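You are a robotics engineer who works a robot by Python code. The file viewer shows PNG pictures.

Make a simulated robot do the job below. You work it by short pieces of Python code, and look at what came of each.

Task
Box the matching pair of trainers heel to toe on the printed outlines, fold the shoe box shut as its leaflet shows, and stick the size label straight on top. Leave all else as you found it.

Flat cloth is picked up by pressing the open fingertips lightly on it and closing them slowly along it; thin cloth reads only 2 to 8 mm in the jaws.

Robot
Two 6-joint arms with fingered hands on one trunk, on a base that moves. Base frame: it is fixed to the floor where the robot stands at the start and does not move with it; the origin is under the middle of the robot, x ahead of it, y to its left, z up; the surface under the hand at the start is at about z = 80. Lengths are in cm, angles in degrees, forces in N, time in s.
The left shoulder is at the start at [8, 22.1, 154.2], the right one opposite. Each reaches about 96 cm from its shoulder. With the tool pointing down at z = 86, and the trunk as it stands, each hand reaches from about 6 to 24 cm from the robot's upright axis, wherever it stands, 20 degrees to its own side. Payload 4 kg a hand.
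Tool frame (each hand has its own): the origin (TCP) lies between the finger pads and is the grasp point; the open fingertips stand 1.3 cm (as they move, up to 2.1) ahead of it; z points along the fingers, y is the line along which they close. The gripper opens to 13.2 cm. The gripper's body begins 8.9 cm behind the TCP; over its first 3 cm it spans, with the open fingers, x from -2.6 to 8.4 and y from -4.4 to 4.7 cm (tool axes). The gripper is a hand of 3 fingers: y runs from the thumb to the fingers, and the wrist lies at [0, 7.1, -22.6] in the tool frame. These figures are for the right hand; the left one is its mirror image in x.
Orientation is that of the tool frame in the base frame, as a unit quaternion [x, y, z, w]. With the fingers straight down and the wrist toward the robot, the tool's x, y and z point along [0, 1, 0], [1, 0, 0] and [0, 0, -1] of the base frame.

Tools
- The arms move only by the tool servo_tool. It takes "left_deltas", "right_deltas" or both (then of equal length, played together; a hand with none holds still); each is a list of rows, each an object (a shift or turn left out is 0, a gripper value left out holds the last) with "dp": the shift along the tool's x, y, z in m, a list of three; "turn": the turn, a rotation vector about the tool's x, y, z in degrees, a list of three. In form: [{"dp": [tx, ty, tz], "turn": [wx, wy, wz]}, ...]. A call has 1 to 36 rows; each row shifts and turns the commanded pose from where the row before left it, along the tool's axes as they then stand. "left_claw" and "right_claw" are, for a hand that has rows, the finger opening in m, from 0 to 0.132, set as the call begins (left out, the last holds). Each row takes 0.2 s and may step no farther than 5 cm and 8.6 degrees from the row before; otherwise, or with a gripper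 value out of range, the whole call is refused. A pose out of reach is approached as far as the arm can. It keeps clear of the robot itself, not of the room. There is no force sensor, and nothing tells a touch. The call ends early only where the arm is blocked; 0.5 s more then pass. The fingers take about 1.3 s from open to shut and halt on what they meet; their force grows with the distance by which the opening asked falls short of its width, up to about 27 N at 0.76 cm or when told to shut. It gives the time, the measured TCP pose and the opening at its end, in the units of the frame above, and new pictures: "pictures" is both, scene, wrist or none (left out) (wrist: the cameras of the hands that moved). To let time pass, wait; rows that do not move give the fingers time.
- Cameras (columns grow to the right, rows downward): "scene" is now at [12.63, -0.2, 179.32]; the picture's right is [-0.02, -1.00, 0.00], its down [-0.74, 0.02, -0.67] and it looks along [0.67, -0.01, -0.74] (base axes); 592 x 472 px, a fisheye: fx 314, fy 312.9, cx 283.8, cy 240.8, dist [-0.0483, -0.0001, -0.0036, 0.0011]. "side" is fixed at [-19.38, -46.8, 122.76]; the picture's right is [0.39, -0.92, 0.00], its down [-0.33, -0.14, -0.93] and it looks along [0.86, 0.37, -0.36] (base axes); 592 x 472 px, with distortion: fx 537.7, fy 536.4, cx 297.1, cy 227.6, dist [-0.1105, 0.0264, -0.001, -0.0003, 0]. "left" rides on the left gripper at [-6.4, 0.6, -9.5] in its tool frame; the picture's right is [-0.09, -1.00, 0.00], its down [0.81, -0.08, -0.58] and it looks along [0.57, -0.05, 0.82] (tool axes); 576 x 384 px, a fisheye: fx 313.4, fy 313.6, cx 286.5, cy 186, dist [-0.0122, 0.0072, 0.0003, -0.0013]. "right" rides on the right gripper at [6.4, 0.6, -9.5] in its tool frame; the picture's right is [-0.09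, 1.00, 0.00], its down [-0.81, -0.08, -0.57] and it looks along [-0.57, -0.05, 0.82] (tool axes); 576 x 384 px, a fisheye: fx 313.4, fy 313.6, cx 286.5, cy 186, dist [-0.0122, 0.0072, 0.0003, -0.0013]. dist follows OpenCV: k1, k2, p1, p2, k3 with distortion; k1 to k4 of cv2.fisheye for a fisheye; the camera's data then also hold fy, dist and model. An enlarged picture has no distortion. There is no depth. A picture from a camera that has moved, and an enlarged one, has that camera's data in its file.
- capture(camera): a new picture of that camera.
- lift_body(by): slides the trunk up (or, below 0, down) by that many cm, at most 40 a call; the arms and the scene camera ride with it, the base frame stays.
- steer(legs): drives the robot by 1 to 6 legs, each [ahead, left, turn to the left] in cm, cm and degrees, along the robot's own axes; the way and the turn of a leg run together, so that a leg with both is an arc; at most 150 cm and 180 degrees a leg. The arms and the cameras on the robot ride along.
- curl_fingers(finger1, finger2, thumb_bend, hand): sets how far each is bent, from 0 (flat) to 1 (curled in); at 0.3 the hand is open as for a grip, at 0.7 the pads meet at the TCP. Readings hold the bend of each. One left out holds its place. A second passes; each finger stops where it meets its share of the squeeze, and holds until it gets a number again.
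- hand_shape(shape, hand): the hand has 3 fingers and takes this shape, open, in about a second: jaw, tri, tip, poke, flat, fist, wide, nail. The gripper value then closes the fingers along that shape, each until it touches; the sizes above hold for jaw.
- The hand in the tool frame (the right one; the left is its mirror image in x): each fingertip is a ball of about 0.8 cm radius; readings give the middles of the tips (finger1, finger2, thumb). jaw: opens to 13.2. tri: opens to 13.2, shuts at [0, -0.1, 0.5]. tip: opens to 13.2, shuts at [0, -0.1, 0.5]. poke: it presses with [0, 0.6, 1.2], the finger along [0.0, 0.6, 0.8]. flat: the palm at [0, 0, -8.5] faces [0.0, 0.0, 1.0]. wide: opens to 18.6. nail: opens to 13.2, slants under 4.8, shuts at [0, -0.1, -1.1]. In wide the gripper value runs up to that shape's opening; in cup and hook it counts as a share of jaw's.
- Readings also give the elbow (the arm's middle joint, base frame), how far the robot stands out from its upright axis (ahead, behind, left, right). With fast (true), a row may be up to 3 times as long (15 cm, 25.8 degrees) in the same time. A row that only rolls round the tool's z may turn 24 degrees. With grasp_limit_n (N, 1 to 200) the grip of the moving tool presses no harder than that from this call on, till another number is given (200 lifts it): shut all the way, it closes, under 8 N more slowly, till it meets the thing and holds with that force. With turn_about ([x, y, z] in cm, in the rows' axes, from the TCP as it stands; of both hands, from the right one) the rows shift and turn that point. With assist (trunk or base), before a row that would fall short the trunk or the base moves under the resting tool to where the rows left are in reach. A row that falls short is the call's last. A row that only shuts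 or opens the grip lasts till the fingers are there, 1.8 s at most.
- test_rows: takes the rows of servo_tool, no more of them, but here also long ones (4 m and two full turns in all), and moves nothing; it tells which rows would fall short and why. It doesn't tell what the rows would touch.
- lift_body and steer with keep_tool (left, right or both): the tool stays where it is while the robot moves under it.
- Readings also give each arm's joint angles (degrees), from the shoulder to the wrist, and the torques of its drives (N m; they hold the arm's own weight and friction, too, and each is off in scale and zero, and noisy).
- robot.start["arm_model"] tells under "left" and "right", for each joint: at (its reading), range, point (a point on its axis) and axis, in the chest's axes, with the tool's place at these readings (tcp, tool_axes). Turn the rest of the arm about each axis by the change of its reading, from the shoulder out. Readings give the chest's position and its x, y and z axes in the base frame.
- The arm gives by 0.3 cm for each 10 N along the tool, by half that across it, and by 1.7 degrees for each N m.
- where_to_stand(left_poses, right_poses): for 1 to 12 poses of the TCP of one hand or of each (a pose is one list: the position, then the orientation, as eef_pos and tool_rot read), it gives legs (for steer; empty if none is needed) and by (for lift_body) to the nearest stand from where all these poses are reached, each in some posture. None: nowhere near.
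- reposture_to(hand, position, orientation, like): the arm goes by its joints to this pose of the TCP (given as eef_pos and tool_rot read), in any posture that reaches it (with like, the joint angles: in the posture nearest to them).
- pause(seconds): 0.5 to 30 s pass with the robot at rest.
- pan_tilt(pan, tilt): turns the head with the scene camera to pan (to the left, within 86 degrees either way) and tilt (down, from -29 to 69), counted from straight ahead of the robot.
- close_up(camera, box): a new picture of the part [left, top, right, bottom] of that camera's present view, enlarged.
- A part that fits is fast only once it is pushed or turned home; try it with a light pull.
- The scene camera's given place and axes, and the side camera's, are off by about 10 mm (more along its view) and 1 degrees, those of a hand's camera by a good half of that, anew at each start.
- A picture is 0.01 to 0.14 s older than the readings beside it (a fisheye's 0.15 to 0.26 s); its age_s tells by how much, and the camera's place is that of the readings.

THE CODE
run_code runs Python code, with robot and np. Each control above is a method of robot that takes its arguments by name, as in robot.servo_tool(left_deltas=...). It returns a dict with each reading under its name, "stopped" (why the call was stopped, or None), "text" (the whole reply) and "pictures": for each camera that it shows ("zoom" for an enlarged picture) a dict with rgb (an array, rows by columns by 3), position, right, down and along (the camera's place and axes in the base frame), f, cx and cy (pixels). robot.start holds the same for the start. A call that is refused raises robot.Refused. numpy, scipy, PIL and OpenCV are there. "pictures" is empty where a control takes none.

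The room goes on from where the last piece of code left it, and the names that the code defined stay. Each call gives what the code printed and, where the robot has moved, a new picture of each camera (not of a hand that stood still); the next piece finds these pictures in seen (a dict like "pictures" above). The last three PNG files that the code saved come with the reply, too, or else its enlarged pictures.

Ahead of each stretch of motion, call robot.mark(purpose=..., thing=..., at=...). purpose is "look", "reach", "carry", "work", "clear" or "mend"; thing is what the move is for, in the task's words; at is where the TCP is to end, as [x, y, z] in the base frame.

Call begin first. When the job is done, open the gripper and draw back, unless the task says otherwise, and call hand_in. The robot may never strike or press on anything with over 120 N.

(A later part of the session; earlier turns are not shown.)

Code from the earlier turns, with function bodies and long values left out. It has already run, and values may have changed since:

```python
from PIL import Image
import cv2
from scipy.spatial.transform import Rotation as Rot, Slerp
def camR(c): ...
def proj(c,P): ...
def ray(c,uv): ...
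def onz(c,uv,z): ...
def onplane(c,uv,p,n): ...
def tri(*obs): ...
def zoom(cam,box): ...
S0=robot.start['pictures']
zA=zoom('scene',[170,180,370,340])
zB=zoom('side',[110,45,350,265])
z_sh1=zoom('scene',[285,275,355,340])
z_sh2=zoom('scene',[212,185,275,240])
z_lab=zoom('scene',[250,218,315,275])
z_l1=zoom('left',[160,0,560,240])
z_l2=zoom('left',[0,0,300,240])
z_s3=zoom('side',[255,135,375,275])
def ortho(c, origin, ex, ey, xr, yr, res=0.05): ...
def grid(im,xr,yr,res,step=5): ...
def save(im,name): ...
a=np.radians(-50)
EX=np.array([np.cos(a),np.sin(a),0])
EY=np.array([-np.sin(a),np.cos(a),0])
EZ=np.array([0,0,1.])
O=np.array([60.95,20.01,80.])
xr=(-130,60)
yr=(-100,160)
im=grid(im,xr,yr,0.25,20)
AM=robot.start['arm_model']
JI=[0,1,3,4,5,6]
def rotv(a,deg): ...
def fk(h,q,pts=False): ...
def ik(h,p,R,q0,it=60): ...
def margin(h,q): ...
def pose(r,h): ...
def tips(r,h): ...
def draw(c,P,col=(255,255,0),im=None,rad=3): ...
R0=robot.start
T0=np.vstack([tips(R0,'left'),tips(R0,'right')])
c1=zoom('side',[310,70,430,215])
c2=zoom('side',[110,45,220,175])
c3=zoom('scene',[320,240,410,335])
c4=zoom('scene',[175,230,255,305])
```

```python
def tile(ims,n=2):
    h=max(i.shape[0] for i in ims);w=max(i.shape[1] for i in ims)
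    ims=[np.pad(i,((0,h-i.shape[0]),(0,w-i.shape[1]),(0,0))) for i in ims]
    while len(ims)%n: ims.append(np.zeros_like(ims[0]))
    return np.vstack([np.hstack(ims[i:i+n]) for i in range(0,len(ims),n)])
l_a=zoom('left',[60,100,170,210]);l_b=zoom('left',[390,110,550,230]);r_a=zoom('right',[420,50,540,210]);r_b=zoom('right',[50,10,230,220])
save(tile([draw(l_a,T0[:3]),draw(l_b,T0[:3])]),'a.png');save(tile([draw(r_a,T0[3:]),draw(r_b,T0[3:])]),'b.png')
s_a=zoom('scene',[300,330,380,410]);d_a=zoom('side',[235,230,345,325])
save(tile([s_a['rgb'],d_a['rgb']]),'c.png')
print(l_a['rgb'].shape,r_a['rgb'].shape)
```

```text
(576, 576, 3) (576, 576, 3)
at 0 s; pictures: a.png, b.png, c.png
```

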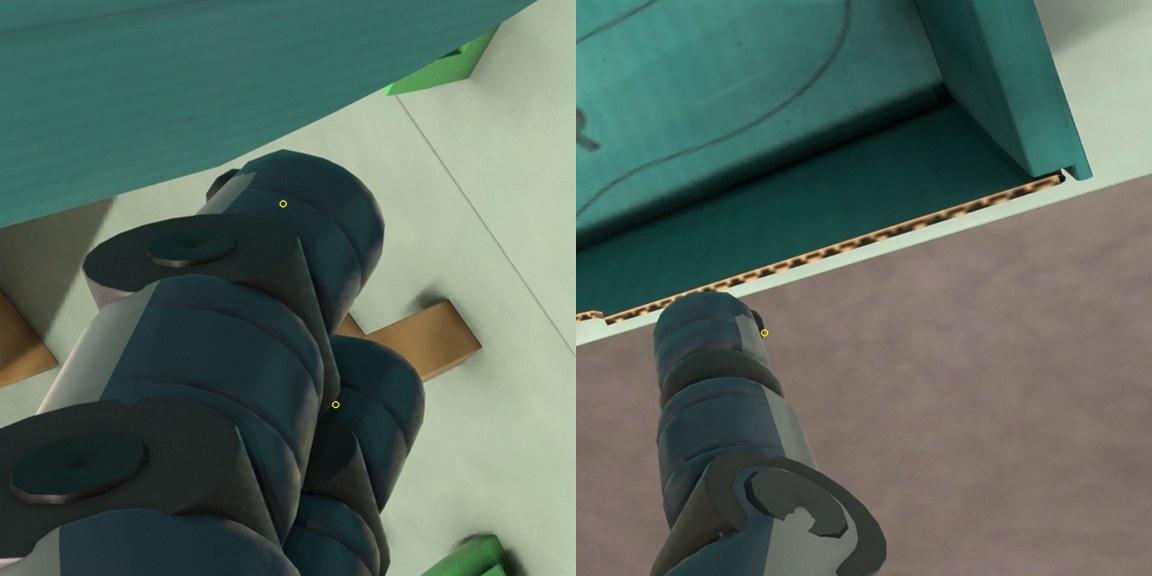

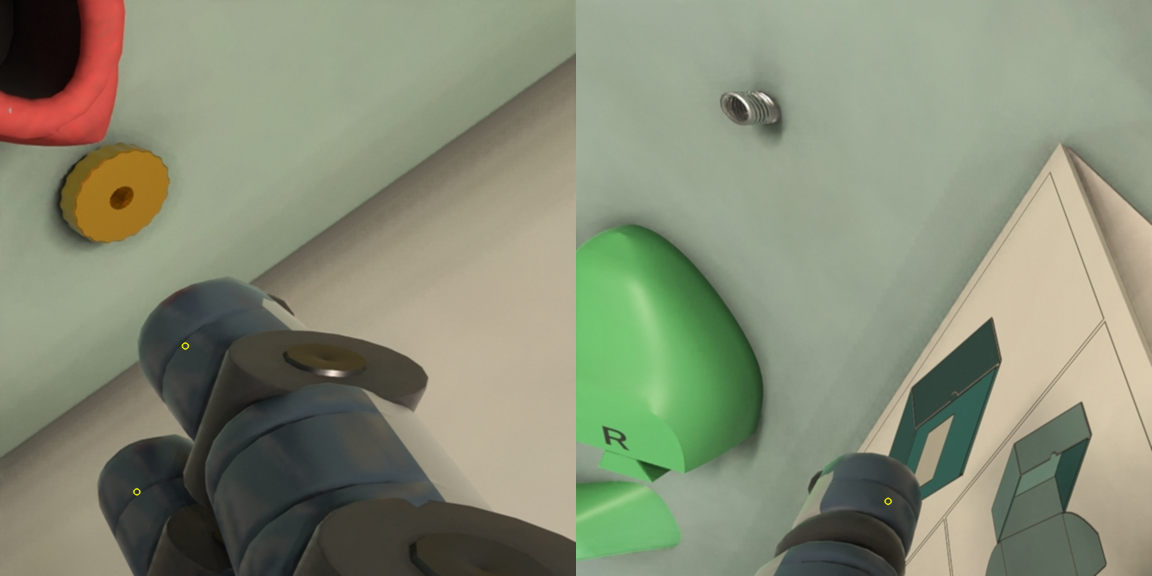

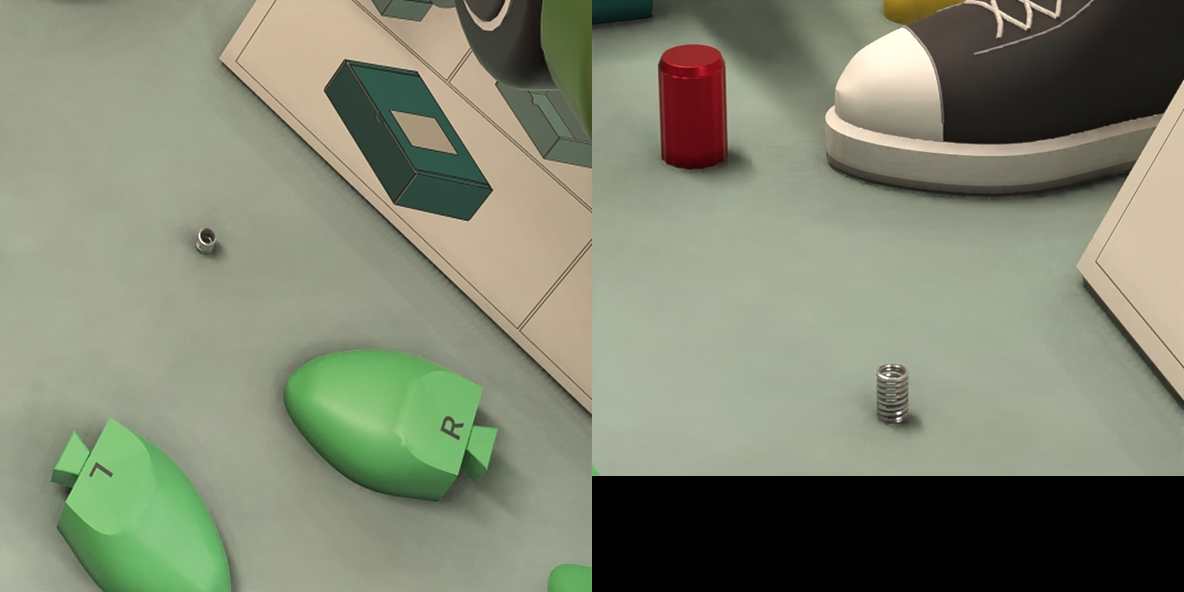

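```python
from scipy.optimize import least_squares
CAL={k:np.zeros(6) for k in ['scene','side','left','right']}
def corr(c,x):
    Rm=camR(c);u,s,vt=np.linalg.svd(Rm);Rm=u@vt
    d=dict(c);d['position']=np.array(c['position'])+Rm.T@x[:3]
    Rn=Rot.from_rotvec(np.radians(x[3:])).as_matrix().T@Rm
    d['right'],d['down'],d['along']=Rn
    return d
def cc(name,c): return corr(c,CAL[name])
KN=[] # (camname,pic,uv,P,sigma_cm)
FE={} # name -> [(camname,pic,uv)]
ZK={} # name -> known z
KN+=[('left',l_a,(305,222),T0[0],.12),('left',l_a,(358,396),T0[1],.12),('left',l_b,(131,340),T0[2],.12),
 ('right',r_a,(210,343),T0[3],.12),('right',r_a,(158,490),T0[4],.12),('right',r_b,(290,500),T0[5],.12),
 ('side',c1,(251,421),T0[5],.2),('side',c1,(313,343),T0[3],.2),('side',c1,(352,348),T0[4],.2),
 ('side',c2,(266,400),T0[2],.2),('side',c2,(401,238),T0[0],.2),('side',c2,(372,236),T0[1],.2),
 ('scene',c3,(223,464),T0[5],.2),('scene',c3,(158,222),T0[3],.2),('scene',c4,(250,454),T0[2],.2),('scene',c4,(296,126),T0[0],.2)]
FE['FRT']=[('scene',zA,(151,460)),('side',zB,(128,336)),('left',l_b,(515,178))]
FE['BRT']=[('scene',zA,(276,370)),('side',zB,(323,318))]
FE['FRB']=[('scene',zA,(164,494)),('side',zB,(139,427))]
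FE['BRB']=[('scene',zA,(279,409)),('side',zB,(325,406))]
FE['BLfloor']=[('scene',c4,(370,274)),('left',z_l1,(101,261))]
FE['BLtop']=[('scene',c4,(347,165)),('left',z_l1,(44,270)),('side',zB,(276,259))]
FE['Lc']=[('scene',c4,(420,459)),('left',z_l1,(200,249))]
FE['nut']=[('scene',z_sh1,(457,139)),('right',r_a,(122,198))]
FE['leaf']=[('scene',s_a,(219,60)),('right',r_b,(484,143)),('side',d_a,(485,268))]
FE['leaf2']=[('scene',s_a,(237,59)),('right',r_b,(475,173)),('side',d_a,(504,262))]
FE['spring']=[('scene',s_a,(206,236)),('right',r_b,(160,108)),('side',d_a,(300,372))]
FE['R']=[('scene',s_a,(452,428)),('right',r_b,(39,438))]
FE['red']=[('scene',z_sh1,(27,421)),('side',d_a,(100,52))]
FE['knob']=[('scene',z_lab,(475,419)),('side',z_s3,(378,190))]
FE['labFL']=[('scene',z_lab,(135,270)),('side',z_s3,(189,127))]
FE['labFR']=[('scene',z_lab,(206,360)),('side',z_s3,(203,157))]
FE['labBR']=[('scene',z_lab,(381,273)),('side',z_s3,(367,148))]
FE['labBL']=[('scene',z_lab,(307,191)),('side',z_s3,(345,119))]
FE['tuckL']=[('scene',zA,(145,129)),('side',zB,(270,30))]
del FE['tuckL']
def BA(verbose=True):
    names=list(FE);cams=list(CAL)
    x0=np.concatenate([CAL[k] for k in cams]+[tri(*[(cc(n,c),uv) for n,c,uv in FE[f]])[0] for f in names])
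    def rr(c,uv,P):
        d=ray(c,uv);v=P-c['position'];return camR(c)[:2]@(v-d*(v@d))
    def res(x):
        cal={k:x[6*i:6*i+6] for i,k in enumerate(cams)};out=[]
        for k in cams:
            s=np.array([.8,.8,1.2,.8,.8,.8]) if k in('scene','side') else np.array([.45,.45,.6,.5,.5,.5])
            out.append(cal[k]/s)
        for n,c,uv,P,s in KN: out.append(rr(corr(c,cal[n]),uv,P)/s)
        for i,f in enumerate(names):
            P=x[24+3*i:27+3*i]
            for n,c,uv in FE[f]: out.append(rr(corr(c,cal[n]),uv,P)/.12)
        return np.concatenate(out)
    s=least_squares(res,x0,loss='soft_l1',f_scale=1.5);x=s.x
    for i,k in enumerate(cams): CAL[k]=x[6*i:6*i+6].copy();print(k,CAL[k])
    PT={f:x[24+3*i:27+3*i] for i,f in enumerate(names)}
    if verbose:
        print('known',[round(float(np.linalg.norm(rr(cc(n,c),uv,P))),2) for n,c,uv,P,s in KN])
        for f in names: print(f,PT[f],[round(float(np.linalg.norm(rr(cc(n,c),uv,PT[f]))),2) for n,c,uv in FE[f]])
    return PT
PT=BA()
```

```text
scene [ 0.3  -0.6   0.89 -0.24  0.15 -0.96]
side [-0.15 -0.16  0.52 -0.2  -0.21 -0.16]
left [ 0.39  0.1  -1.12  0.62 -0.03 -0.74]
right [ 0.04  0.01  0.53  0.1  -0.02 -0.15]
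known [0.13, 0.07, 0.01, 0.04, 0.05, 0.04, 0.05, 0.13, 0.13, 0.19, 0.16, 0.05, 0.1, 0.12, 0.21, 0.2]
FRT [60.25 19.31 89.44] [0.07, 0.05, 0.07]
BRT [72.19  5.57 89.5 ] [0.01, 0.01]
FRB [60.29 19.15 80.43] [0.03, 0.03]
BRB [72.03  5.59 80.44] [0.06, 0.06]
BLfloor [97.02 23.77 70.33] [0.03, 0.03]
BLtop [89.89 21.6  89.35] [0.11, 0.13, 0.04]
Lc [80.09 18.6  75.09] [0.29, 0.52]
nut [ 78.21 -25.29  81.24] [0.03, 0.03]
leaf [ 57.19 -19.05  80.56] [0.06, 0.02, 0.05]
leaf2 [ 56.82 -19.93  81.22] [0.07, 0.02, 0.06]
spring [ 46.61 -16.93  81.61] [0.04, 0.02, 0.03]
R [ 36.34 -27.79  84.02] [0.0, 0.0]
red [60.88 -2.42 84.27] [0.07, 0.07]
knob [ 84.29 -11.37  88.18] [0.02, 0.02]
labFL [95.39  6.8  87.36] [0.0, 0.0]
labFR [88.9   2.74 87.38] [0.01, 0.01]
labBR [95.03 -6.85 87.51] [0.01, 0.01]
labBL [101.37  -2.86  87.5 ] [0.04, 0.04]
at 0 s; pictures: none, as the robot has not moved
```

```python
ZK={'FRB':0,'BRB':0,'BLfloor':.3,'Lc':.3}
def BA(verbose=True):
    names=list(FE);cams=list(CAL)
    def ini(f):
        n,c,uv=FE[f][0]
        return onz(cc(n,c),uv,80.3) if f in ZK else tri(*[(cc(n,c),uv) for n,c,uv in FE[f]])[0]
    x0=np.concatenate([CAL[k] for k in cams]+[ini(f) for f in names]+[[80.2]])
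    def rr(c,uv,P):
        d=ray(c,uv);v=P-c['position'];return camR(c)[:2]@(v-d*(v@d))
    def res(x):
        cal={k:x[6*i:6*i+6] for i,k in enumerate(cams)};out=[]
        for k in cams:
            s=np.array([.8,.8,1.2,.8,.8,.8]) if k in('scene','side') else np.array([.45,.45,.6,.5,.5,.5])
            out.append(cal[k]/s)
        for n,c,uv,P,s in KN: out.append(rr(corr(c,cal[n]),uv,P)/s)
        for i,f in enumerate(names):
            P=x[24+3*i:27+3*i]
            for n,c,uv in FE[f]: out.append(rr(corr(c,cal[n]),uv,P)/.12)
            if f in ZK: out.append([(P[2]-x[-1]-ZK[f])/.1])
        out.append([(x[-1]-80)/.4])
        return np.concatenate(out)
    s=least_squares(res,x0,loss='soft_l1',f_scale=1.5);x=s.x
    for i,k in enumerate(cams): CAL[k]=x[6*i:6*i+6].copy();print(k,CAL[k])
    PT={f:x[24+3*i:27+3*i] for i,f in enumerate(names)};print('table',x[-1])
    if verbose:
        print('known',[round(float(np.linalg.norm(rr(cc(n,c),uv,P))),2) for n,c,uv,P,s in KN])
        for f in names: print(f,PT[f],[round(float(np.linalg.norm(rr(cc(n,c),uv,PT[f]))),2) for n,c,uv in FE[f]])
    return PT
PT=BA()
d=PT['BRT']+PT['BRB']-PT['FRT']-PT['FRB'];print(np.degrees(np.arctan2(d[1],d[0])),np.linalg.norm(d)/2)
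e1=zoom('side',[200,48,260,130]);e2=zoom('side',[200,120,270,205]);e3=zoom('scene',[195,195,285,305])
save(tile([e1['rgb'],e2['rgb']]),'a.png');save(e3['rgb'],'b.png')
```

```text
scene [ 0.43 -0.16  0.7   0.05  0.08 -0.85]
side [-0.4  -0.23  0.32 -0.25 -0.05 -0.19]
left [ 0.38  0.08 -1.16  0.45  0.16 -0.51]
right [ 0.05  0.    0.54  0.15  0.02 -0.01]
table 80.20581153601131
known [0.1, 0.08, 0.06, 0.05, 0.05, 0.05, 0.07, 0.14, 0.09, 0.22, 0.13, 0.08, 0.13, 0.14, 0.15, 0.29]
FRT [60.24 19.34 89.47] [0.05, 0.02, 0.04]
BRT [72.35  5.62 89.43] [0.02, 0.02]
FRB [60.52 19.3  80.23] [0.05, 0.06]
BRB [72.32  5.69 80.23] [0.07, 0.08]
BLfloor [89.5  21.61 80.51] [0.02, 0.02]
BLtop [90.15 21.68 89.23] [0.19, 0.34, 0.05]
Lc [77.44 17.92 80.47] [0.65, 0.8]
nut [ 77.97 -25.14  81.79] [0.03, 0.03]
leaf [ 57.25 -19.02  80.5 ] [0.05, 0.0, 0.05]
leaf2 [ 56.89 -19.91  81.16] [0.08, 0.03, 0.05]
spring [ 46.66 -16.88  81.54] [0.05, 0.03, 0.03]
R [ 36.36 -27.73  83.93] [0.0, 0.0]
red [60.98 -2.37 84.19] [0.06, 0.06]
knob [ 84.5  -11.38  88.11] [0.02, 0.02]
labFL [95.77  6.86 87.23] [0.01, 0.01]
labFR [89.2   2.79 87.27] [0.01, 0.01]
labBR [95.36 -6.85 87.4 ] [0.01, 0.01]
labBL [101.78  -2.84  87.37] [0.03, 0.03]
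-48.821184266911814 18.1560323006989
at 0 s; pictures: a.png, b.png
```

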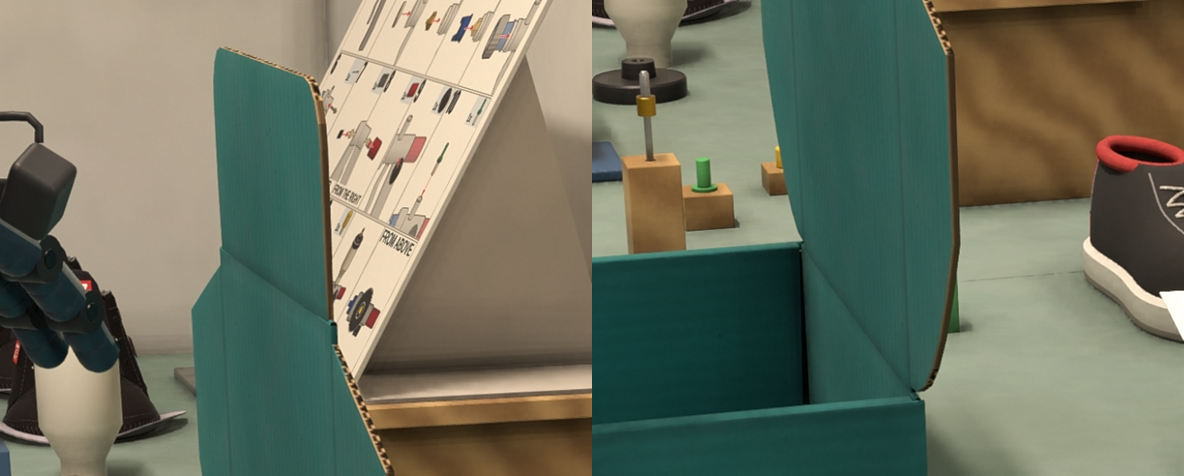

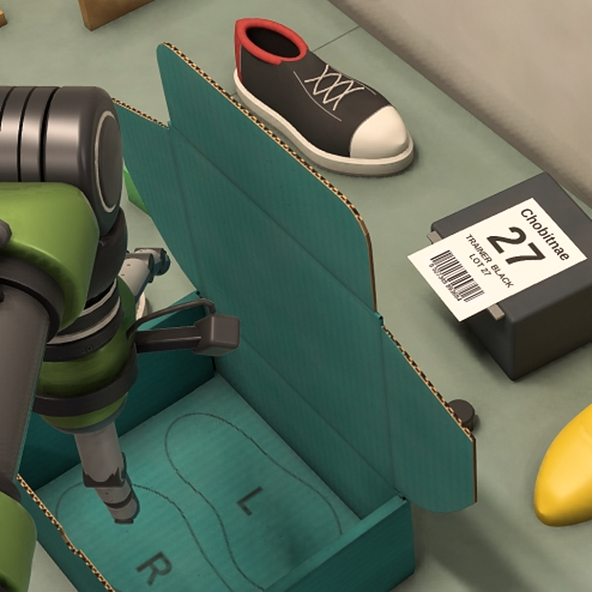

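```python
a=np.radians(-48.8);EX=np.array([np.cos(a),np.sin(a),0]);EY=np.array([-np.sin(a),np.cos(a),0])
O=np.array([60.35,19.33,80.2])
xr=(-3,22);yr=(-2,27)
i1=grid(ortho(cc('left',z_l1),O+[0,0,.3],EX,EY,xr,yr,0.05),xr,yr,0.05)
i2=grid(ortho(cc('scene',c4),O+[0,0,.3],EX,EY,xr,yr,0.05),xr,yr,0.05)
save(tile([i1,i2]),'a.png')
save(tile([draw(z_l1,[onz(z_l1,(200,249),80)]),draw(c4,[onz(c4,(420,459),80)])]),'b.png')
```

```text
at 0 s; pictures: a.png, b.png
```

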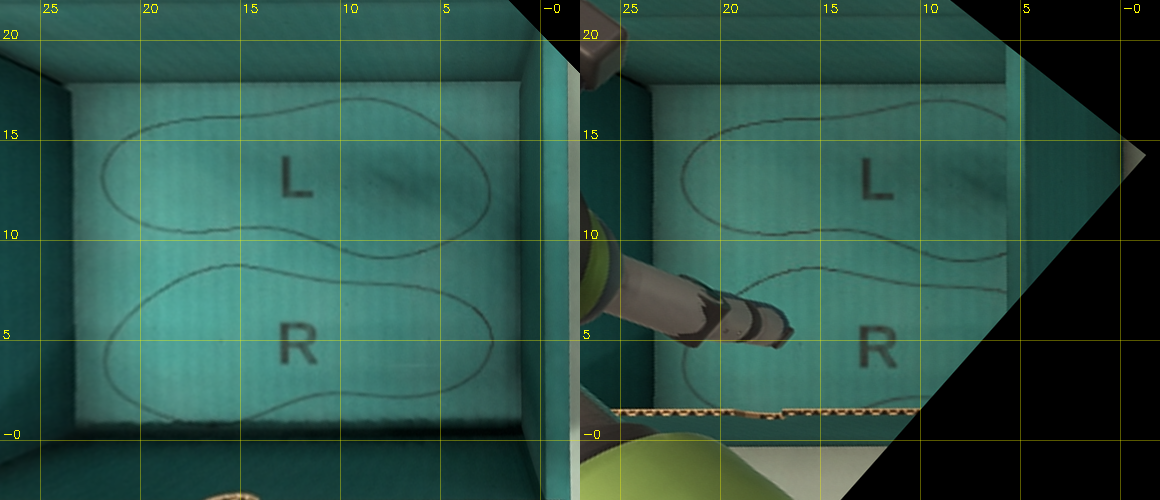

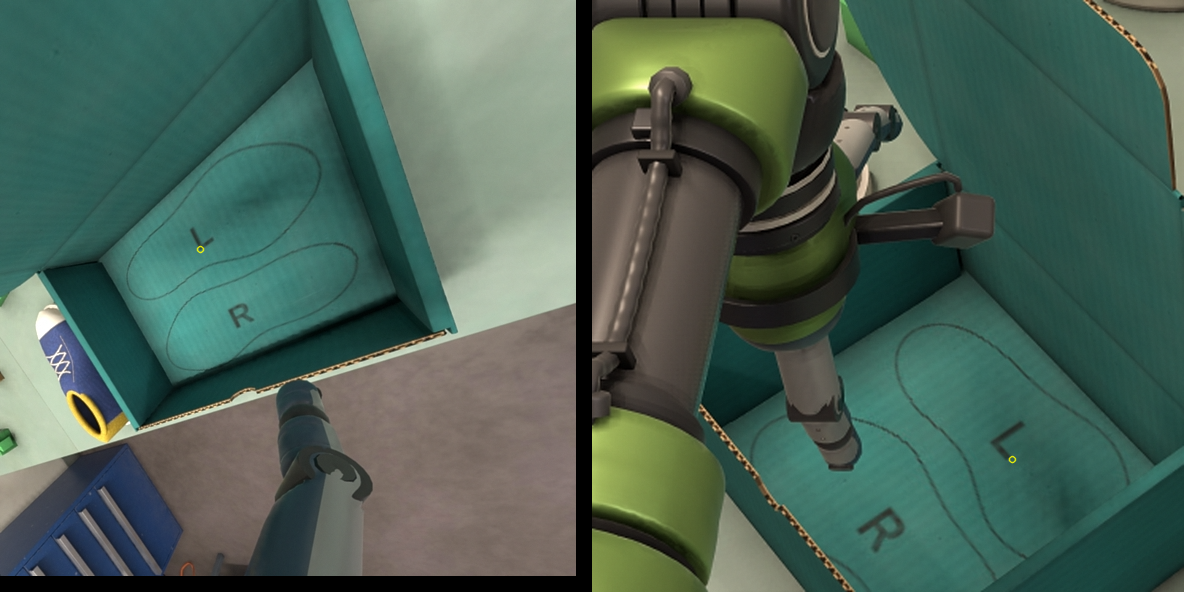

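```python
FE['Lc']=[('scene',c4,(400,440)),('left',z_l1,(200,249))]
del FE['Lc']
PT=BA(False)
RB=np.array([EX,EY,EZ]).T
def toB(p): return (np.array(p)-O)@RB
def frB(p): return O+np.array(p,float)@RB.T
def T2(*obs):
    p,e=tri(*[(cc(n,c),uv) for n,c,uv in obs]);return toB(p),e
print('lid R',T2(('side',e1,(333,322)),('scene',e3,(381,316))))
print('lid L',T2(('side',e1,(222,248)),('scene',e3,(170,124))))
print('flap R tip',T2(('side',e2,(357,52)),('scene',e3,(473,439))))
for f in PT: print(f,toB(PT[f]))
yr=(-10,35);zr=(0,38)
i1=grid(ortho(cc('scene',zA),frB([17.9,0,0]),EZ,EY,zr,yr,0.05),zr,yr,0.05)
save(i1,'a.png')
# shoes
print('s1 collar front',T2(('scene',z_sh1,(322,236)),('side',z_s3,(366,291))))
print('s1 toecap',T2(('scene',z_sh1,(233,419)),('side',z_s3,(248,418))))
print('s1 lace',T2(('scene',z_sh1,(310,285)),('side',z_s3,(330,333))),T2(('scene',z_sh1,(261,343)),('side',z_s3,(287,346))))
z_s4=zoom('side',[262,136,315,182])
save(tile([z_s4['rgb'],z_sh2['rgb']]),'b.png')
```

```text
scene [ 0.29 -0.28  0.76 -0.04  0.15 -0.94]
side [-0.26 -0.19  0.37 -0.22 -0.14 -0.2 ]
left [ 0.38  0.03 -1.09  0.24  0.03 -0.45]
right [ 0.05  0.    0.54  0.09  0.01 -0.08]
table 80.32755958042439
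lid R (array([18.08,  1.28, 26.84]), array([0.02, 0.02]))
lid L (array([17.95, 23.06, 26.7 ]), array([0.06, 0.06]))
flap R tip (array([18.07, -6.89, 23.27]), array([0.03, 0.03]))
FRT [-0.09 -0.07  9.24]
BRT [18.18 -0.09  9.27]
FRB [ 0.11 -0.06  0.14]
BRB [18.09 -0.14  0.14]
BLfloor [17.4  23.33  0.43]
BLtop [17.78 23.87  9.08]
nut [ 45.17 -16.02   1.4 ]
leaf [ 26.82 -27.63   0.33]
leaf2 [ 27.24 -28.49   0.99]
spring [ 18.24 -34.19   1.37]
R [ 19.63 -49.09   3.77]
red [ 16.73 -13.89   4.03]
knob [38.95 -2.13  7.95]
labFL [32.61 18.28  7.1 ]
labFR [31.37 10.68  7.13]
labBR [42.66  8.98  7.26]
labBL [43.85 16.42  7.24]
s1 collar front (array([ 32.2 , -17.4 ,   7.52]), array([0.07, 0.07]))
s1 toecap (array([ 24.75, -19.49,   1.86]), array([0.04, 0.04]))
s1 lace (array([ 30.24, -18.25,   5.81]), array([0.5, 0.5])) (array([ 27.09, -18.72,   5.39]), array([0.05, 0.05]))
at 0 s; pictures: a.png, b.png
```

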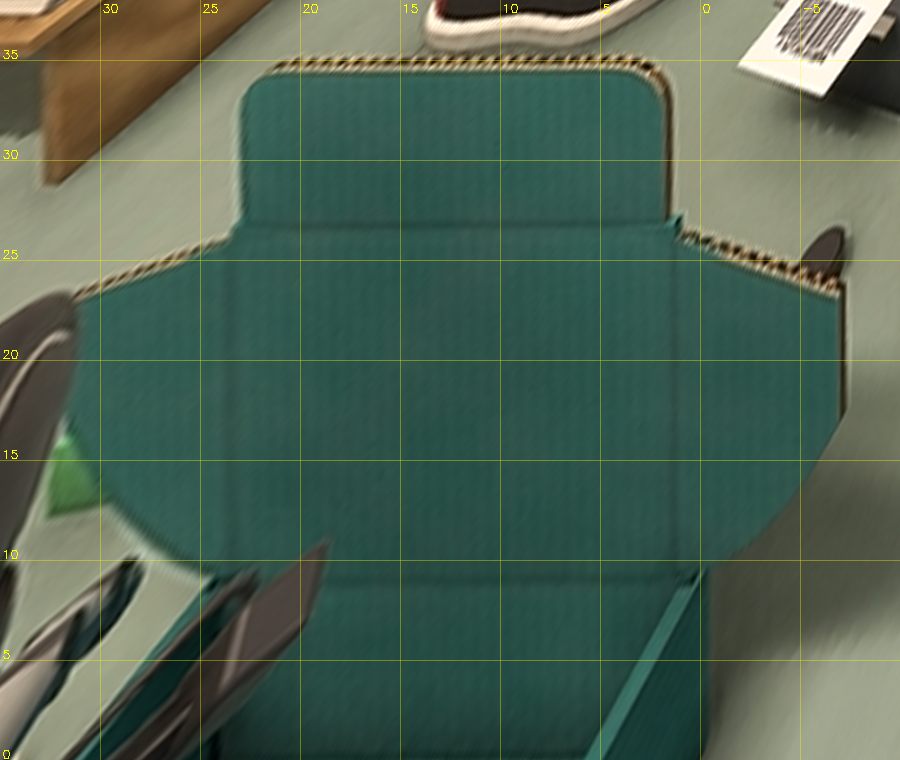

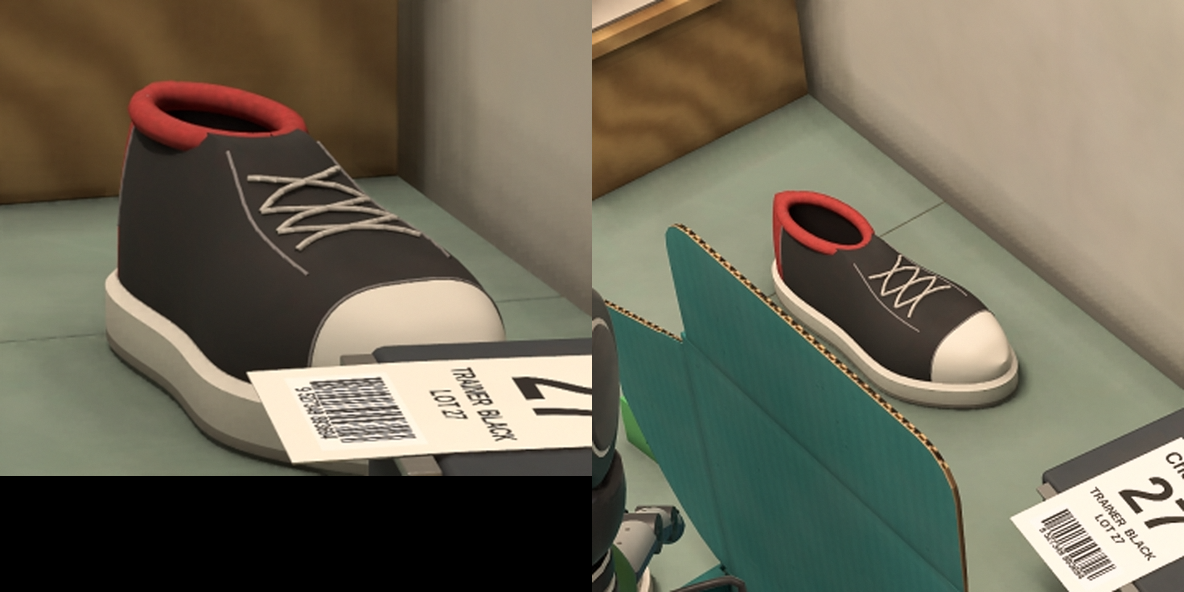

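```python
# extract the outlines from the floor view
xr=(-1,19);yr=(0,25);res=0.025
fl=ortho(cc('left',z_l1),O+[0,0,.35],EX,EY,xr,yr,res)
g=cv2.GaussianBlur(fl.astype(np.float32).mean(2),(0,0),2);g=g-cv2.GaussianBlur(g,(0,0),12)
def outline(cx,cy):
    pts=[]
    for t in np.radians(np.arange(0,360,5)):
        d=np.array([3.5*np.sin(t),9.7*np.cos(t)]);s=np.linspace(.66,1.25,200)
        P=np.array([cx,cy])+s[:,None]*d
        v=cv2.remap(g,((yr[1]-P[:,1])/res).astype(np.float32)[None],((xr[1]-P[:,0])/res).astype(np.float32)[None],cv2.INTER_LINEAR)[0]
        v[(P[:,0]>17.45)|(P[:,0]<8.95)|(P[:,1]>22.8)|(P[:,1]<1.8)]=0
        pts.append(P[v.argmin()])
    return np.array(pts)
OL=outline(13.05,12.2)
print(OL.min(0),OL.max(0))
# shoe frame: u along heel->toe, v to the shoe's left ; origin = outline middle
cL=np.array([13.1,(OL[:,1].min()+OL[:,1].max())/2])
SL=np.stack([-(OL[:,1]-cL[1]),OL[:,0]-cL[0]],1)  # left shoe
SR=SL*[1,-1]
def shoe_pts(S,x,y,ang,z,k=1.0):
    c,s=np.cos(np.radians(ang)),np.sin(np.radians(ang))
    return np.array([[x+k*(u*c-v*s),y+k*(u*s+v*c),z] for u,v in S])
def ov(im,P,xr,yr,res,col):
    for p in P: cv2.circle(im,(int((yr[1]-p[1])/res*16),int((xr[1]-p[0])/res*16)),20,col,-1,cv2.LINE_AA,4)
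    return im
xr=(18,46);yr=(-28,-6)
i1=grid(ortho(cc('scene',z_sh1),O+[0,0,1.8],EX,EY,xr,yr,0.05),xr,yr,0.05)
xr2=(28,52);yr2=(26,54)
i2=grid(ortho(cc('scene',z_sh2),O+[0,0,1.8],EX,EY,xr2,yr2,0.05),xr2,yr2,0.05)
save(tile([i1,i2]),'a.png')
xr=(-1,19);yr=(0,25)
save(ov(ov(fl.copy(),OL,xr,yr,res,(255,255,0)),shoe_pts(SR,4.95,12.1,90,0),xr,yr,res,(255,0,0)),'b.png')
```

```text
[9.08 2.68] [17. 22.]
at 0 s; pictures: a.png, b.png
```

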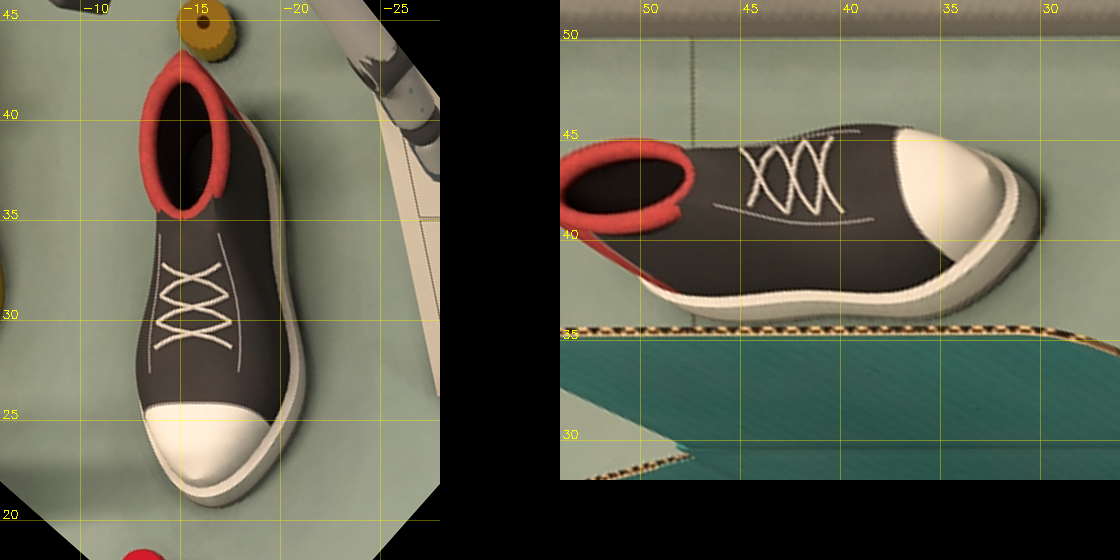

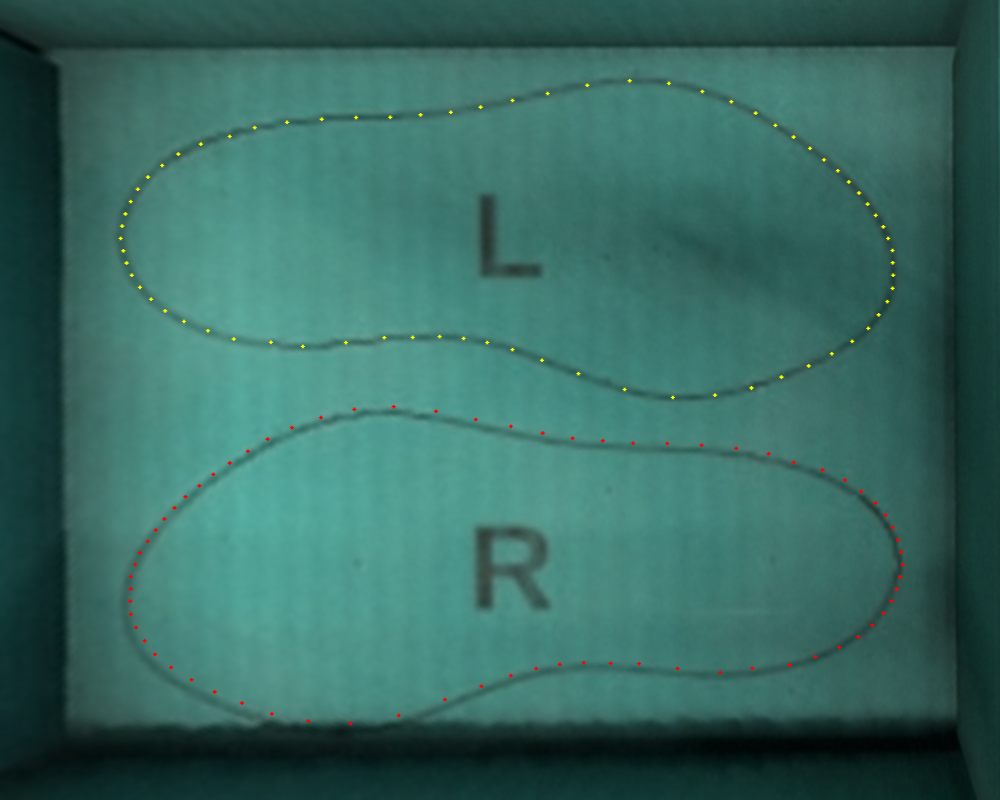

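```python
from scipy.interpolate import splprep,splev
def dense(S):
    t,u=splprep(np.vstack([S,S[:1]]).T,s=0.03,per=1);return np.array(splev(np.linspace(0,1,600),t)).T
SLd=dense(SL);SRd=SLd*[1,-1]
def fitshoe(P,x0):
    out={}
    for nm,S in (('L',SLd),('R',SRd)):
        def res(x):
            Q=shoe_pts(S,x[0],x[1],x[2],0,x[3])[:,:2]
            return np.r_[np.linalg.norm(P[:,None]-Q[None],axis=2).min(1),(x[3]-.98)*5]
        s=least_squares(res,list(x0)+[.98],diff_step=1e-3);out[nm]=s.x;print(nm,s.x,np.sqrt(np.mean(s.fun**2)))
    return out
P1=np.array([(46-v*.05,-6-u*.05) for u,v in [(178,488),(195,497),(210,498),(230,490),(260,462),(285,425),(296,385),(296,350),(286,300),(279,250),(277,200),(272,155),(258,125)]])
P2=np.array([(52-v*.05,54-(u-560)*.05) for u,v in [(640,280),(665,298),(700,308),(750,305),(800,302),(850,306),(900,308),(940,295),(980,262),(1008,225),(1017,195),(1005,165),(985,152)]])
f1=fitshoe(P1,(30.7,-17,180));f2=fitshoe(P2,(41,40.8,-80))
print('s2 collar front',T2(('scene',z_sh2,(244,249)),('side',z_s4,(208,138))))
print('s2 lace',T2(('scene',z_sh2,(322,313)),('side',z_s4,(297,249))),T2(('scene',z_sh2,(327,331)),('side',z_s4,(307,273))))
ims=[]
for c,f in ((z_sh1,f1),(z_sh2,f2)):
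    for nm,S in (('L',SL),('R',SR)):
        x=f[nm];ims.append(draw(cc('scene',c),frB(shoe_pts(S,x[0],x[1],x[2],1.8,x[3])),rad=1))
save(tile(ims[:2]),'a.png');save(tile(ims[2:]),'b.png')
```

```text
L [ 30.88 -17.   179.76   1.01] 0.08353688662237914
R [ 30.81 -16.92 175.     1.01] 0.33935577457099947
L [ 40.32  40.57 -76.39   1.01] 0.45523596288974405
R [ 40.21  40.65 -81.84   1.01] 0.10460482282813852
s2 collar front (array([38.89, 43.38,  6.66]), array([0.03, 0.03]))
s2 lace (array([39.71, 36.86,  5.1 ]), array([0.18, 0.18])) (array([39.47, 35.83,  4.62]), array([0.03, 0.03]))
at 0 s; pictures: a.png, b.png
```

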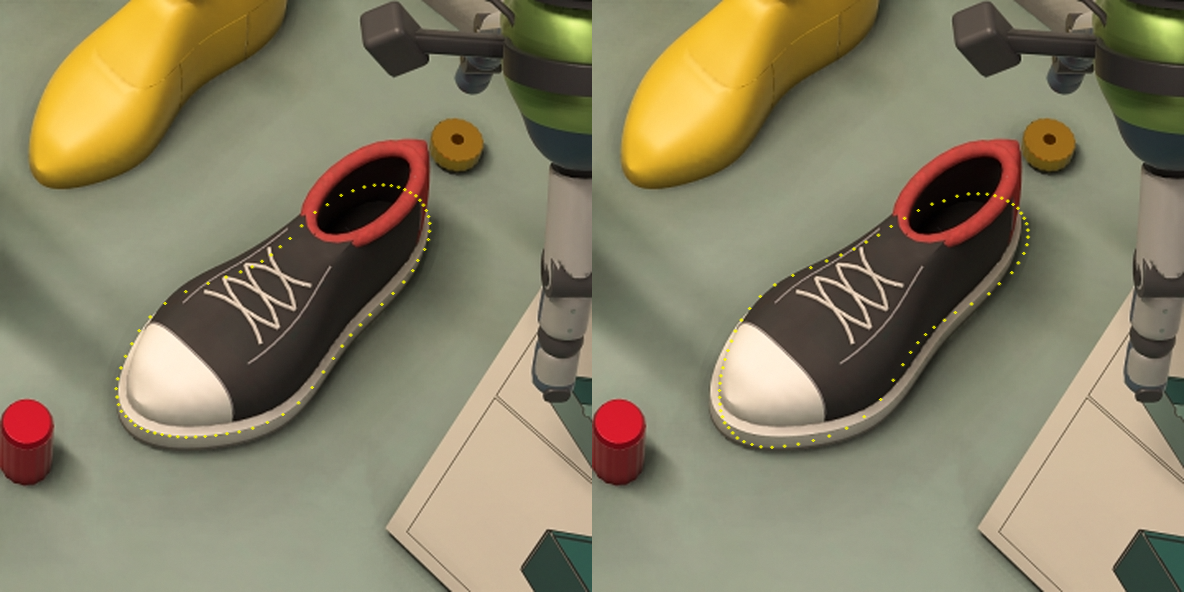

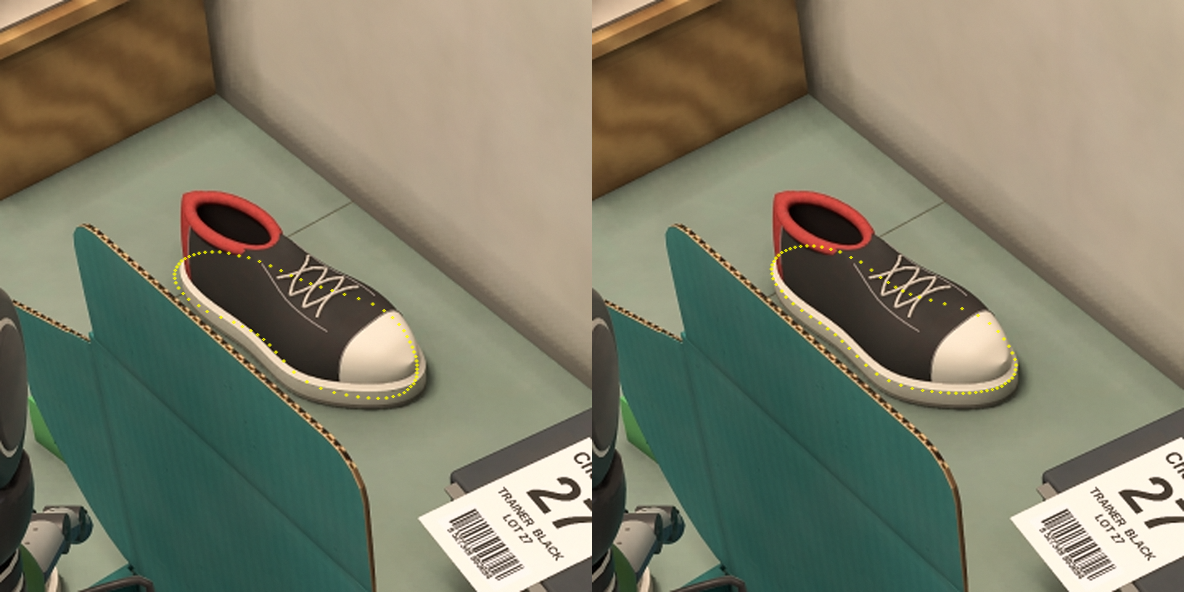

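```python
def Rz(d): return rotv([0,0,1],d)
def Rx(d): return rotv([1,0,0],d)
def Ry(d): return rotv([0,1,0],d)
def down(yaw,lean=0,roll=0):
    # tool z down, tool y at heading yaw (box frame); lean>0: top of the hand toward the fingers' side; roll: about tool y
    y=np.array([np.cos(np.radians(yaw)),np.sin(np.radians(yaw)),0]);z=np.array([0,0,-1.])
    return np.array([np.cross(y,z),y,z]).T@Rx(lean)@Ry(roll)
print(down(180,10)[:,2])
def ikB(h,p,R,st,q0=None):
    # st=(X,Y,heading,chest z) in the box frame
    C=Rz(st[2])@Ry(-0.22);cp=np.array([st[0],st[1],0])+Rz(st[2])@[0.69,0,0]+[0,0,st[3]-O[2]]
    pc=C.T@(np.array(p,float)-cp);Rc=C.T@R
    if q0 is not None:
        q,e=ik(h,pc,Rc,q0);return q,e
    best=[]
    for j5,j6,j7 in [(0,-80,0),(60,-60,90),(-60,-60,-90),(60,-60,-90),(-60,-60,90),(0,-40,160),(0,-40,-160)]:
        q,e=ik(h,pc,Rc,np.array([0,30,0,60,j5,j6,j7],float))
        q=(q+180)%360-180
        if q[3]<0: continue
        if q[5]>0: q[4]=(q[4]+360)%360-180;q[5]*=-1;q[6]=(q[6]+360)%360-180
        best.append((round(e,1),-margin(h,q),q))
        if e<.05:break
    if not best: return np.zeros(7),99
    best.sort(key=lambda t:t[:2]);return best[0][2],best[0][0]
np.set_printoptions(precision=1)
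for st in [(-30,12.2,0,154),(-30,12.2,0,144),(-26,12.2,0,146),(-26,12.2,0,140),(-24,12.2,0,148)]:
    print(st)
    for nm,h,p,R in [('s1 pick','right',(34.4,-17,5),down(90,9)),('L place','right',(13.1,15.8,5.3),down(180,9)),
        ('s2 pickB','left',(39.7,44.1,5),down(8,-10)),('s2 pickB15','left',(39.7,44.1,5),down(8,-15)),('R placeB','left',(4.9,8.6,5.3),down(180,-10)),
        ('s2 pickA','left',(39.7,44.1,5),down(188,0)),('R placeA','left',(4.9,8.6,5.3),down(0,0))]:
        q,e=ikB(h,p,R,st);print('  ',nm,q[JI],e,round(margin(h,q),1))
```

```text
[ 0.17 -0.   -0.98]
(-30, 12.2, 0, 154)
   s1 pick [ -3.4  35.5  28.7 -49.9 -75.2 -68.7] 1.7 26.7
   L place [ -46.8   -2.3   81.8  -44.4  -51.3 -113.3] 0.0 58.7
   s2 pickB [  9.   40.1  29.9  -0.5 -98.1  -1. ] 6.9 16.9
   s2 pickB15 [  9.1  37.8  31.8  -0.5 -88.9  -1. ] 4.6 26.1
   R placeB [ -47.7   -4.    87.5  -23.8  -64.6 -125.6] 0.0 46.4
   s2 pickA [  9.2  43.8  12.1   2.6 -16.4 176.5] 0.0 -4.5
   R placeA [ -37.5    8.4   71.5   25.2 -111.9   40.2] 0.0 3.1
(-30, 12.2, 0, 144)
   s1 pick [ -3.5  31.1  51.8 -48.9 -88.2 -82.7] 0.0 26.8
   L place [ -46.7   -4.5  100.9  -37.3  -64.1 -126.5] 0.0 45.5
   s2 pickB [  9.   60.7   0.8  -0.6 -91.6  -0.9] 2.4 -1.2
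   s2 pickB15 [  9.1  53.1  15.3  -0.5 -93.8  -1. ] 0.4 13.3
   R placeB [ -47.6   -5.1  105.4  -21.7  -80.1 -132.5] 0.0 34.9
   s2 pickA [  9.2  28.2  59.    1.  -47.6 178.3] 0.0 -6.3
   R placeA [ -37.4    6.3   91.    29.8 -127.4   49.4] 0.0 -12.4
(-26, 12.2, 0, 146)
   s1 pick [ -3.7  23.5  60.6 -48.8 -89.3 -83.5] 0.0 25.7
   L place [ -51.8   -8.4  101.5  -40.6  -64.8 -119.8] 0.0 45.5
   s2 pickB [  9.6  49.1  19.2  -0.9 -98.7  -1.5] 0.0 16.3
   s2 pickB15 [   9.7   38.9   39.    -0.8 -103.3   -1.7] 0.0 11.7
   R placeB [ -52.9   -9.1  106.   -23.6  -79.  -126.3] 0.0 36.0
   s2 pickA [  9.9  21.1  66.8   1.6 -48.3 177.4] 0.0 -5.4
   R placeA [ -41.     1.5   93.4   30.7 -123.6   51.6] 0.0 -8.6
(-26, 12.2, 0, 140)
   s1 pick [ -3.7  22.3  72.6 -49.2 -96.3 -91.6] 0.0 18.7
   L place [ -51.8   -8.   111.2  -38.1  -72.5 -126.7] 0.0 35.8
   s2 pickB [   9.6   40.7   45.7   -1.  -116.8   -1.8] 0.0 -1.8
   s2 pickB15 [   9.7   35.7   54.9   -0.9 -116.    -1.9] 0.0 -1.0
   R placeB [ -52.8   -8.1  115.2  -23.1  -88.2 -130.4] 0.0 26.8
   s2 pickA [  9.9  20.5  77.6   1.4 -58.6 177.7] 0.0 -5.7
   R placeA [ -40.9    2.1  102.7   34.9 -132.    58.4] 0.0 -17.0
(-24, 12.2, 0, 148)
   s1 pick [ -3.9  20.5  61.9 -48.8 -88.2 -82. ] 0.0 26.8
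   L place [ -54.7   -9.9   99.7  -42.8  -64.2 -114.9] 0.0 47.3
   s2 pickB [  10.    42.5   28.4   -1.1 -101.3   -1.9] 0.0 13.7
   s2 pickB15 [  10.    34.9   42.6   -0.9 -102.9   -2. ] 0.0 12.1
   R placeB [ -55.8  -10.8  104.3  -24.8  -77.1 -122.1] 0.0 37.9
   s2 pickA [ 10.3  18.1  67.9   2.  -46.4 176.8] 0.0 -4.8
   R placeA [ -43.    -0.7   92.5   30.7 -119.9   51.8] 0.0 -4.9
at 0 s; pictures: none, as the robot has not moved
```

```python
np.set_printoptions(precision=2)
from scipy.interpolate import PchipInterpolator
from scipy.spatial import cKDTree
LAST=dict(robot.start)
def upd(r):
    for k,v in r.items():
        if k not in('pictures',): LAST[k]=v
    return r
def poseB(h,r=None):
    p,R=pose(r or LAST,h);return toB(p),RB.T@R
def ang(Ra,Rb): return np.degrees(np.linalg.norm(Rot.from_matrix(Ra.T@Rb).as_rotvec()))
def curve(wps,v,w):
    # smooth curve through waypoints; returns f(t in 0..1) and its length in rows
    c=[0]
    for (p0,R0_),(p1,R1) in zip(wps[:-1],wps[1:]): c.append(c[-1]+max(np.linalg.norm(np.array(p1,float)-p0)/v,ang(R0_,R1)/w,.05))
    c=np.array(c);Q=[Rot.from_matrix(R).as_quat() for p,R in wps]
    for i in range(1,len(Q)):
        if Q[i]@Q[i-1]<0:Q[i]=-Q[i]
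    f=PchipInterpolator(c/c[-1],np.hstack([np.array([p for p,R in wps],float),Q]))
    def g(t):
        x=f(t);return x[:3],Rot.from_quat(x[3:]/np.linalg.norm(x[3:])).as_matrix()
    return g,c[-1]
def ease(n,a=2,b=3):
    w=np.ones(n)
    for i in range(min(a,n//2)): w[i]=(i+1)/(a+1)
    for i in range(min(b,n//2)): w[-1-i]=(i+1)/(b+1)
    return np.cumsum(w)/w.sum()
def plan(v=3.6,w=7,n=None,a=2,b=3,start=None,**W):
    G={h:curve([(start or {}).get(h) or poseB(h)]+[(np.array(p,float),R) for p,R in W[h]],v,w) for h in W}
    n=n or int(np.ceil(max(g[1] for g in G.values())+(a+b)/2))
    while True:
        P={h:[G[h][0](t) for t in np.r_[0,ease(n,a,b)]] for h in W}
        if all(np.linalg.norm(B[0]-A[0])<4.9 and ang(A[1],B[1])<8.45 for h in P for A,B in zip(P[h][:-1],P[h][1:])): return P
        n+=1
def rows(P):
    return [{'dp':(A[1].T@(B[0]-A[0])/100).tolist(),'turn':np.degrees(Rot.from_matrix(A[1].T@B[1]).as_rotvec()).tolist()} for A,B in zip(P[:-1],P[1:])]
def test(P):
    r=robot.test_rows(**{h+'_deltas':rows(P[h]) for h in P});print(len(list(P.values())[0])-1,'rows;',r['text'])
def show(r=None):
    r=r or LAST
    for h in ('left','right'):
        p,R=poseB(h,r);print(h,'p',p,'y',R[:,1],'z',R[:,2],'w',r[h+'_gripper_width'],'q',np.round(r[h+'_joint angles']))
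    print('t',r['clock'],'stopped',r.get('stopped'),'chest',toB(r['chest position']))
def go(P,**kw):
    r=upd(robot.servo_tool(**{h+'_deltas':rows(P[h]) for h in P},**kw));show()
    for h in P:
        p,R=poseB(h);print(h,'err',p-P[h][-1][0],round(ang(R,P[h][-1][1]),2))
    if r['stopped']: print(r['text'])
    return r
def mark(purpose,thing,p): robot.mark(purpose=purpose,thing=thing,at=[round(float(x),1) for x in frB(p)])
def seg(a,b,r,n): return [(np.array(a,float)+(np.array(b,float)-a)*t,r) for t in np.linspace(0,1,n)]
def hand(h,w):
    t=w/2+.8;S=[]
    for x in(1.2,-1.2): S+=[('finger',c,r) for c,r in seg((x,3.3,-9),(x,(3.3+t)/2+1,-3.8),1.1,5)+seg((x,(3.3+t)/2+1,-3.8),(x,t,.7),.9,6)]
    S+=[('thumb',c,r) for c,r in seg((0,-2.5,-9.5),(0,-(2.5+t)/2-1.2,-4),1.15,5)+seg((0,-(2.5+t)/2-1.2,-4),(0,-t,.7),.9,6)]
    S+=[('body',np.array(c,float),r) for c,r in [((0,.1,-12),4),((0,2.5,-16),3.8),((0,5,-19.5),3.8),((0,7.1,-22.6),6),((-3.5,.5,-12),2)]]
    S+=[('cam',np.array(c,float),r) for c,r in [((7,.6,-10.3),1.8),((4.5,.6,-11),1.3),((5.5,1.5,-13),1)]]
    m=np.array([-1 if h=='left' else 1,1,1])
    return [s[0] for s in S],np.array([s[1]*m for s in S]),np.array([s[2] for s in S])
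def boxpts(lo,hi,st=.5):
    ax=[np.linspace(a,b,max(2,int((b-a)/st)+1)) for a,b in zip(lo,hi)];G=np.stack(np.meshgrid(*ax,indexing='ij'),-1).reshape(-1,3)
    return G[((G==np.array(lo))|(G==np.array(hi))).any(1)]
def clear(h,P,OB,w=13.2,step=1):
    nm,C,rad=hand(h,w)
    for k,pts in OB.items():
        tr=cKDTree(pts);best=(99,)
        for i,(p,R) in list(enumerate(P))[::step]:
            d=tr.query(p+C@R.T)[0]-rad;j=d.argmin()
            if d[j]<best[0]:best=(round(d[j],1),nm[j],i)
        if best[0]<5: print('  clearance',h,k,best)
lt=toB(onplane(cc('side',c1),(452,187),frB([0,-27.7,0]),EY));print('leaflet top',lt)
print('wood',toB(onz(cc('scene',zA),(108,120),80.2)),toB(onz(cc('scene',zA),(198,78),80.2)),T2(('scene',zA,(193,22)),('side',zB,(447,156))))
print('blue shoe',toB(onz(cc('left',z_l2),(513,478),87.3)),toB(onz(cc('left',z_l2),(450,318),83)))
lf=np.array([np.array([26.8,y,.3])+(lt-[26.8,-27.7,.3])*t for y in np.arange(-70,-27.5,.5) for t in np.linspace(0,1,60)])
OB={'leaflet':lf,'lid':np.vstack([boxpts((17.8,1.3,9),(18.2,23.4,34.6)),boxpts((17.8,-7,11),(18.2,31.7,25))]),
 'walls':np.vstack([boxpts((0,0,0),(.3,24.4,9.3)),boxpts((17.85,0,0),(18.15,24.4,9.3)),boxpts((0,0,0),(18.1,1.05,9.3)),boxpts((0,23.35,0),(18.1,24.4,9.3))]),
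 'wall':boxpts((50,-70,0),(50.5,80,70),1),'wood':boxpts((29,55,0),(50,90,40),1),'last':boxpts((25,-6,0),(45,1.5,8)),'dispenser':boxpts((32,6,0),(47,19,7.3))}
def rel(st,p,R): # robot-relative pose (ahead,left,height over table) -> box frame
    return np.array([st[0],st[1],0])+Rz(st[2])@np.array(p,float),Rz(st[2])@R
st0=(*toB([0,0,0])[:2],48.8);print(st0)
cR=((52,-29,25),Ry(-14)@down(90,9));cL_=((50,33,28),down(4,45))
print(cR[1][:,2],cL_[1][:,2])
P=plan(right=[rel(st0,*cR)],left=[rel(st0,*cL_)])
test(P)
for h in P: clear(h,P[h],OB)
```

```text
leaflet top [ 41.71 -27.7   26.33]
wood [32.42 65.42  0.  ] [51.51 64.91  0.  ] (array([51.56, 64.07, 12.65]), array([0.02, 0.02]))
blue shoe [-1.59 32.45  7.1 ] [16.68 32.    2.8 ]
(np.float64(-25.20772872920802), np.float64(-58.14070701595106), 48.8)
[ 0.24 -0.16 -0.96] [-0.71 -0.05 -0.71]
16 rows; left hand would fall short: row 4, 5, 6, 7, 8, 9, 10, 11, 12, 13 (row 4: joint 5 at its end (1 is at the shoulder); short by 2.0 cm and 5.0 degrees; no clear posture reaches the last pose from here; it does with the base 60.0 cm ahead and 0.0 to the left; with assist the robot looks for a place from which the rows are in reach)
right hand would fall short: row 1, 2, 3, 4, 5, 6, 7, 8, 9, 10, 11, 12, 13, 14, 15 (row 1: joint 5 at its end (1 is at the shoulder); short by 0.3 cm and 1.0 degrees; another posture of the arm reaches the last pose; with assist the robot looks for a place from which the rows are in reach)
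left fingertips at the last pose, as now bent (base frame): [[54.7, 32.2, 102.8], [54.6, 34.6, 102.8], [44.2, 32.7, 113.4]]
right fingertips at the last pose, as now bent (base frame): [[50.9, -21.8, 103.5], [53.3, -21.8, 104.0], [51.5, -36.5, 106.1]]
  clearance right leaflet (np.float64(2.8), 'body', 0)
  clearance right wall (np.float64(4.6), 'body', 0)
at 0 s; pictures: scene, side
```

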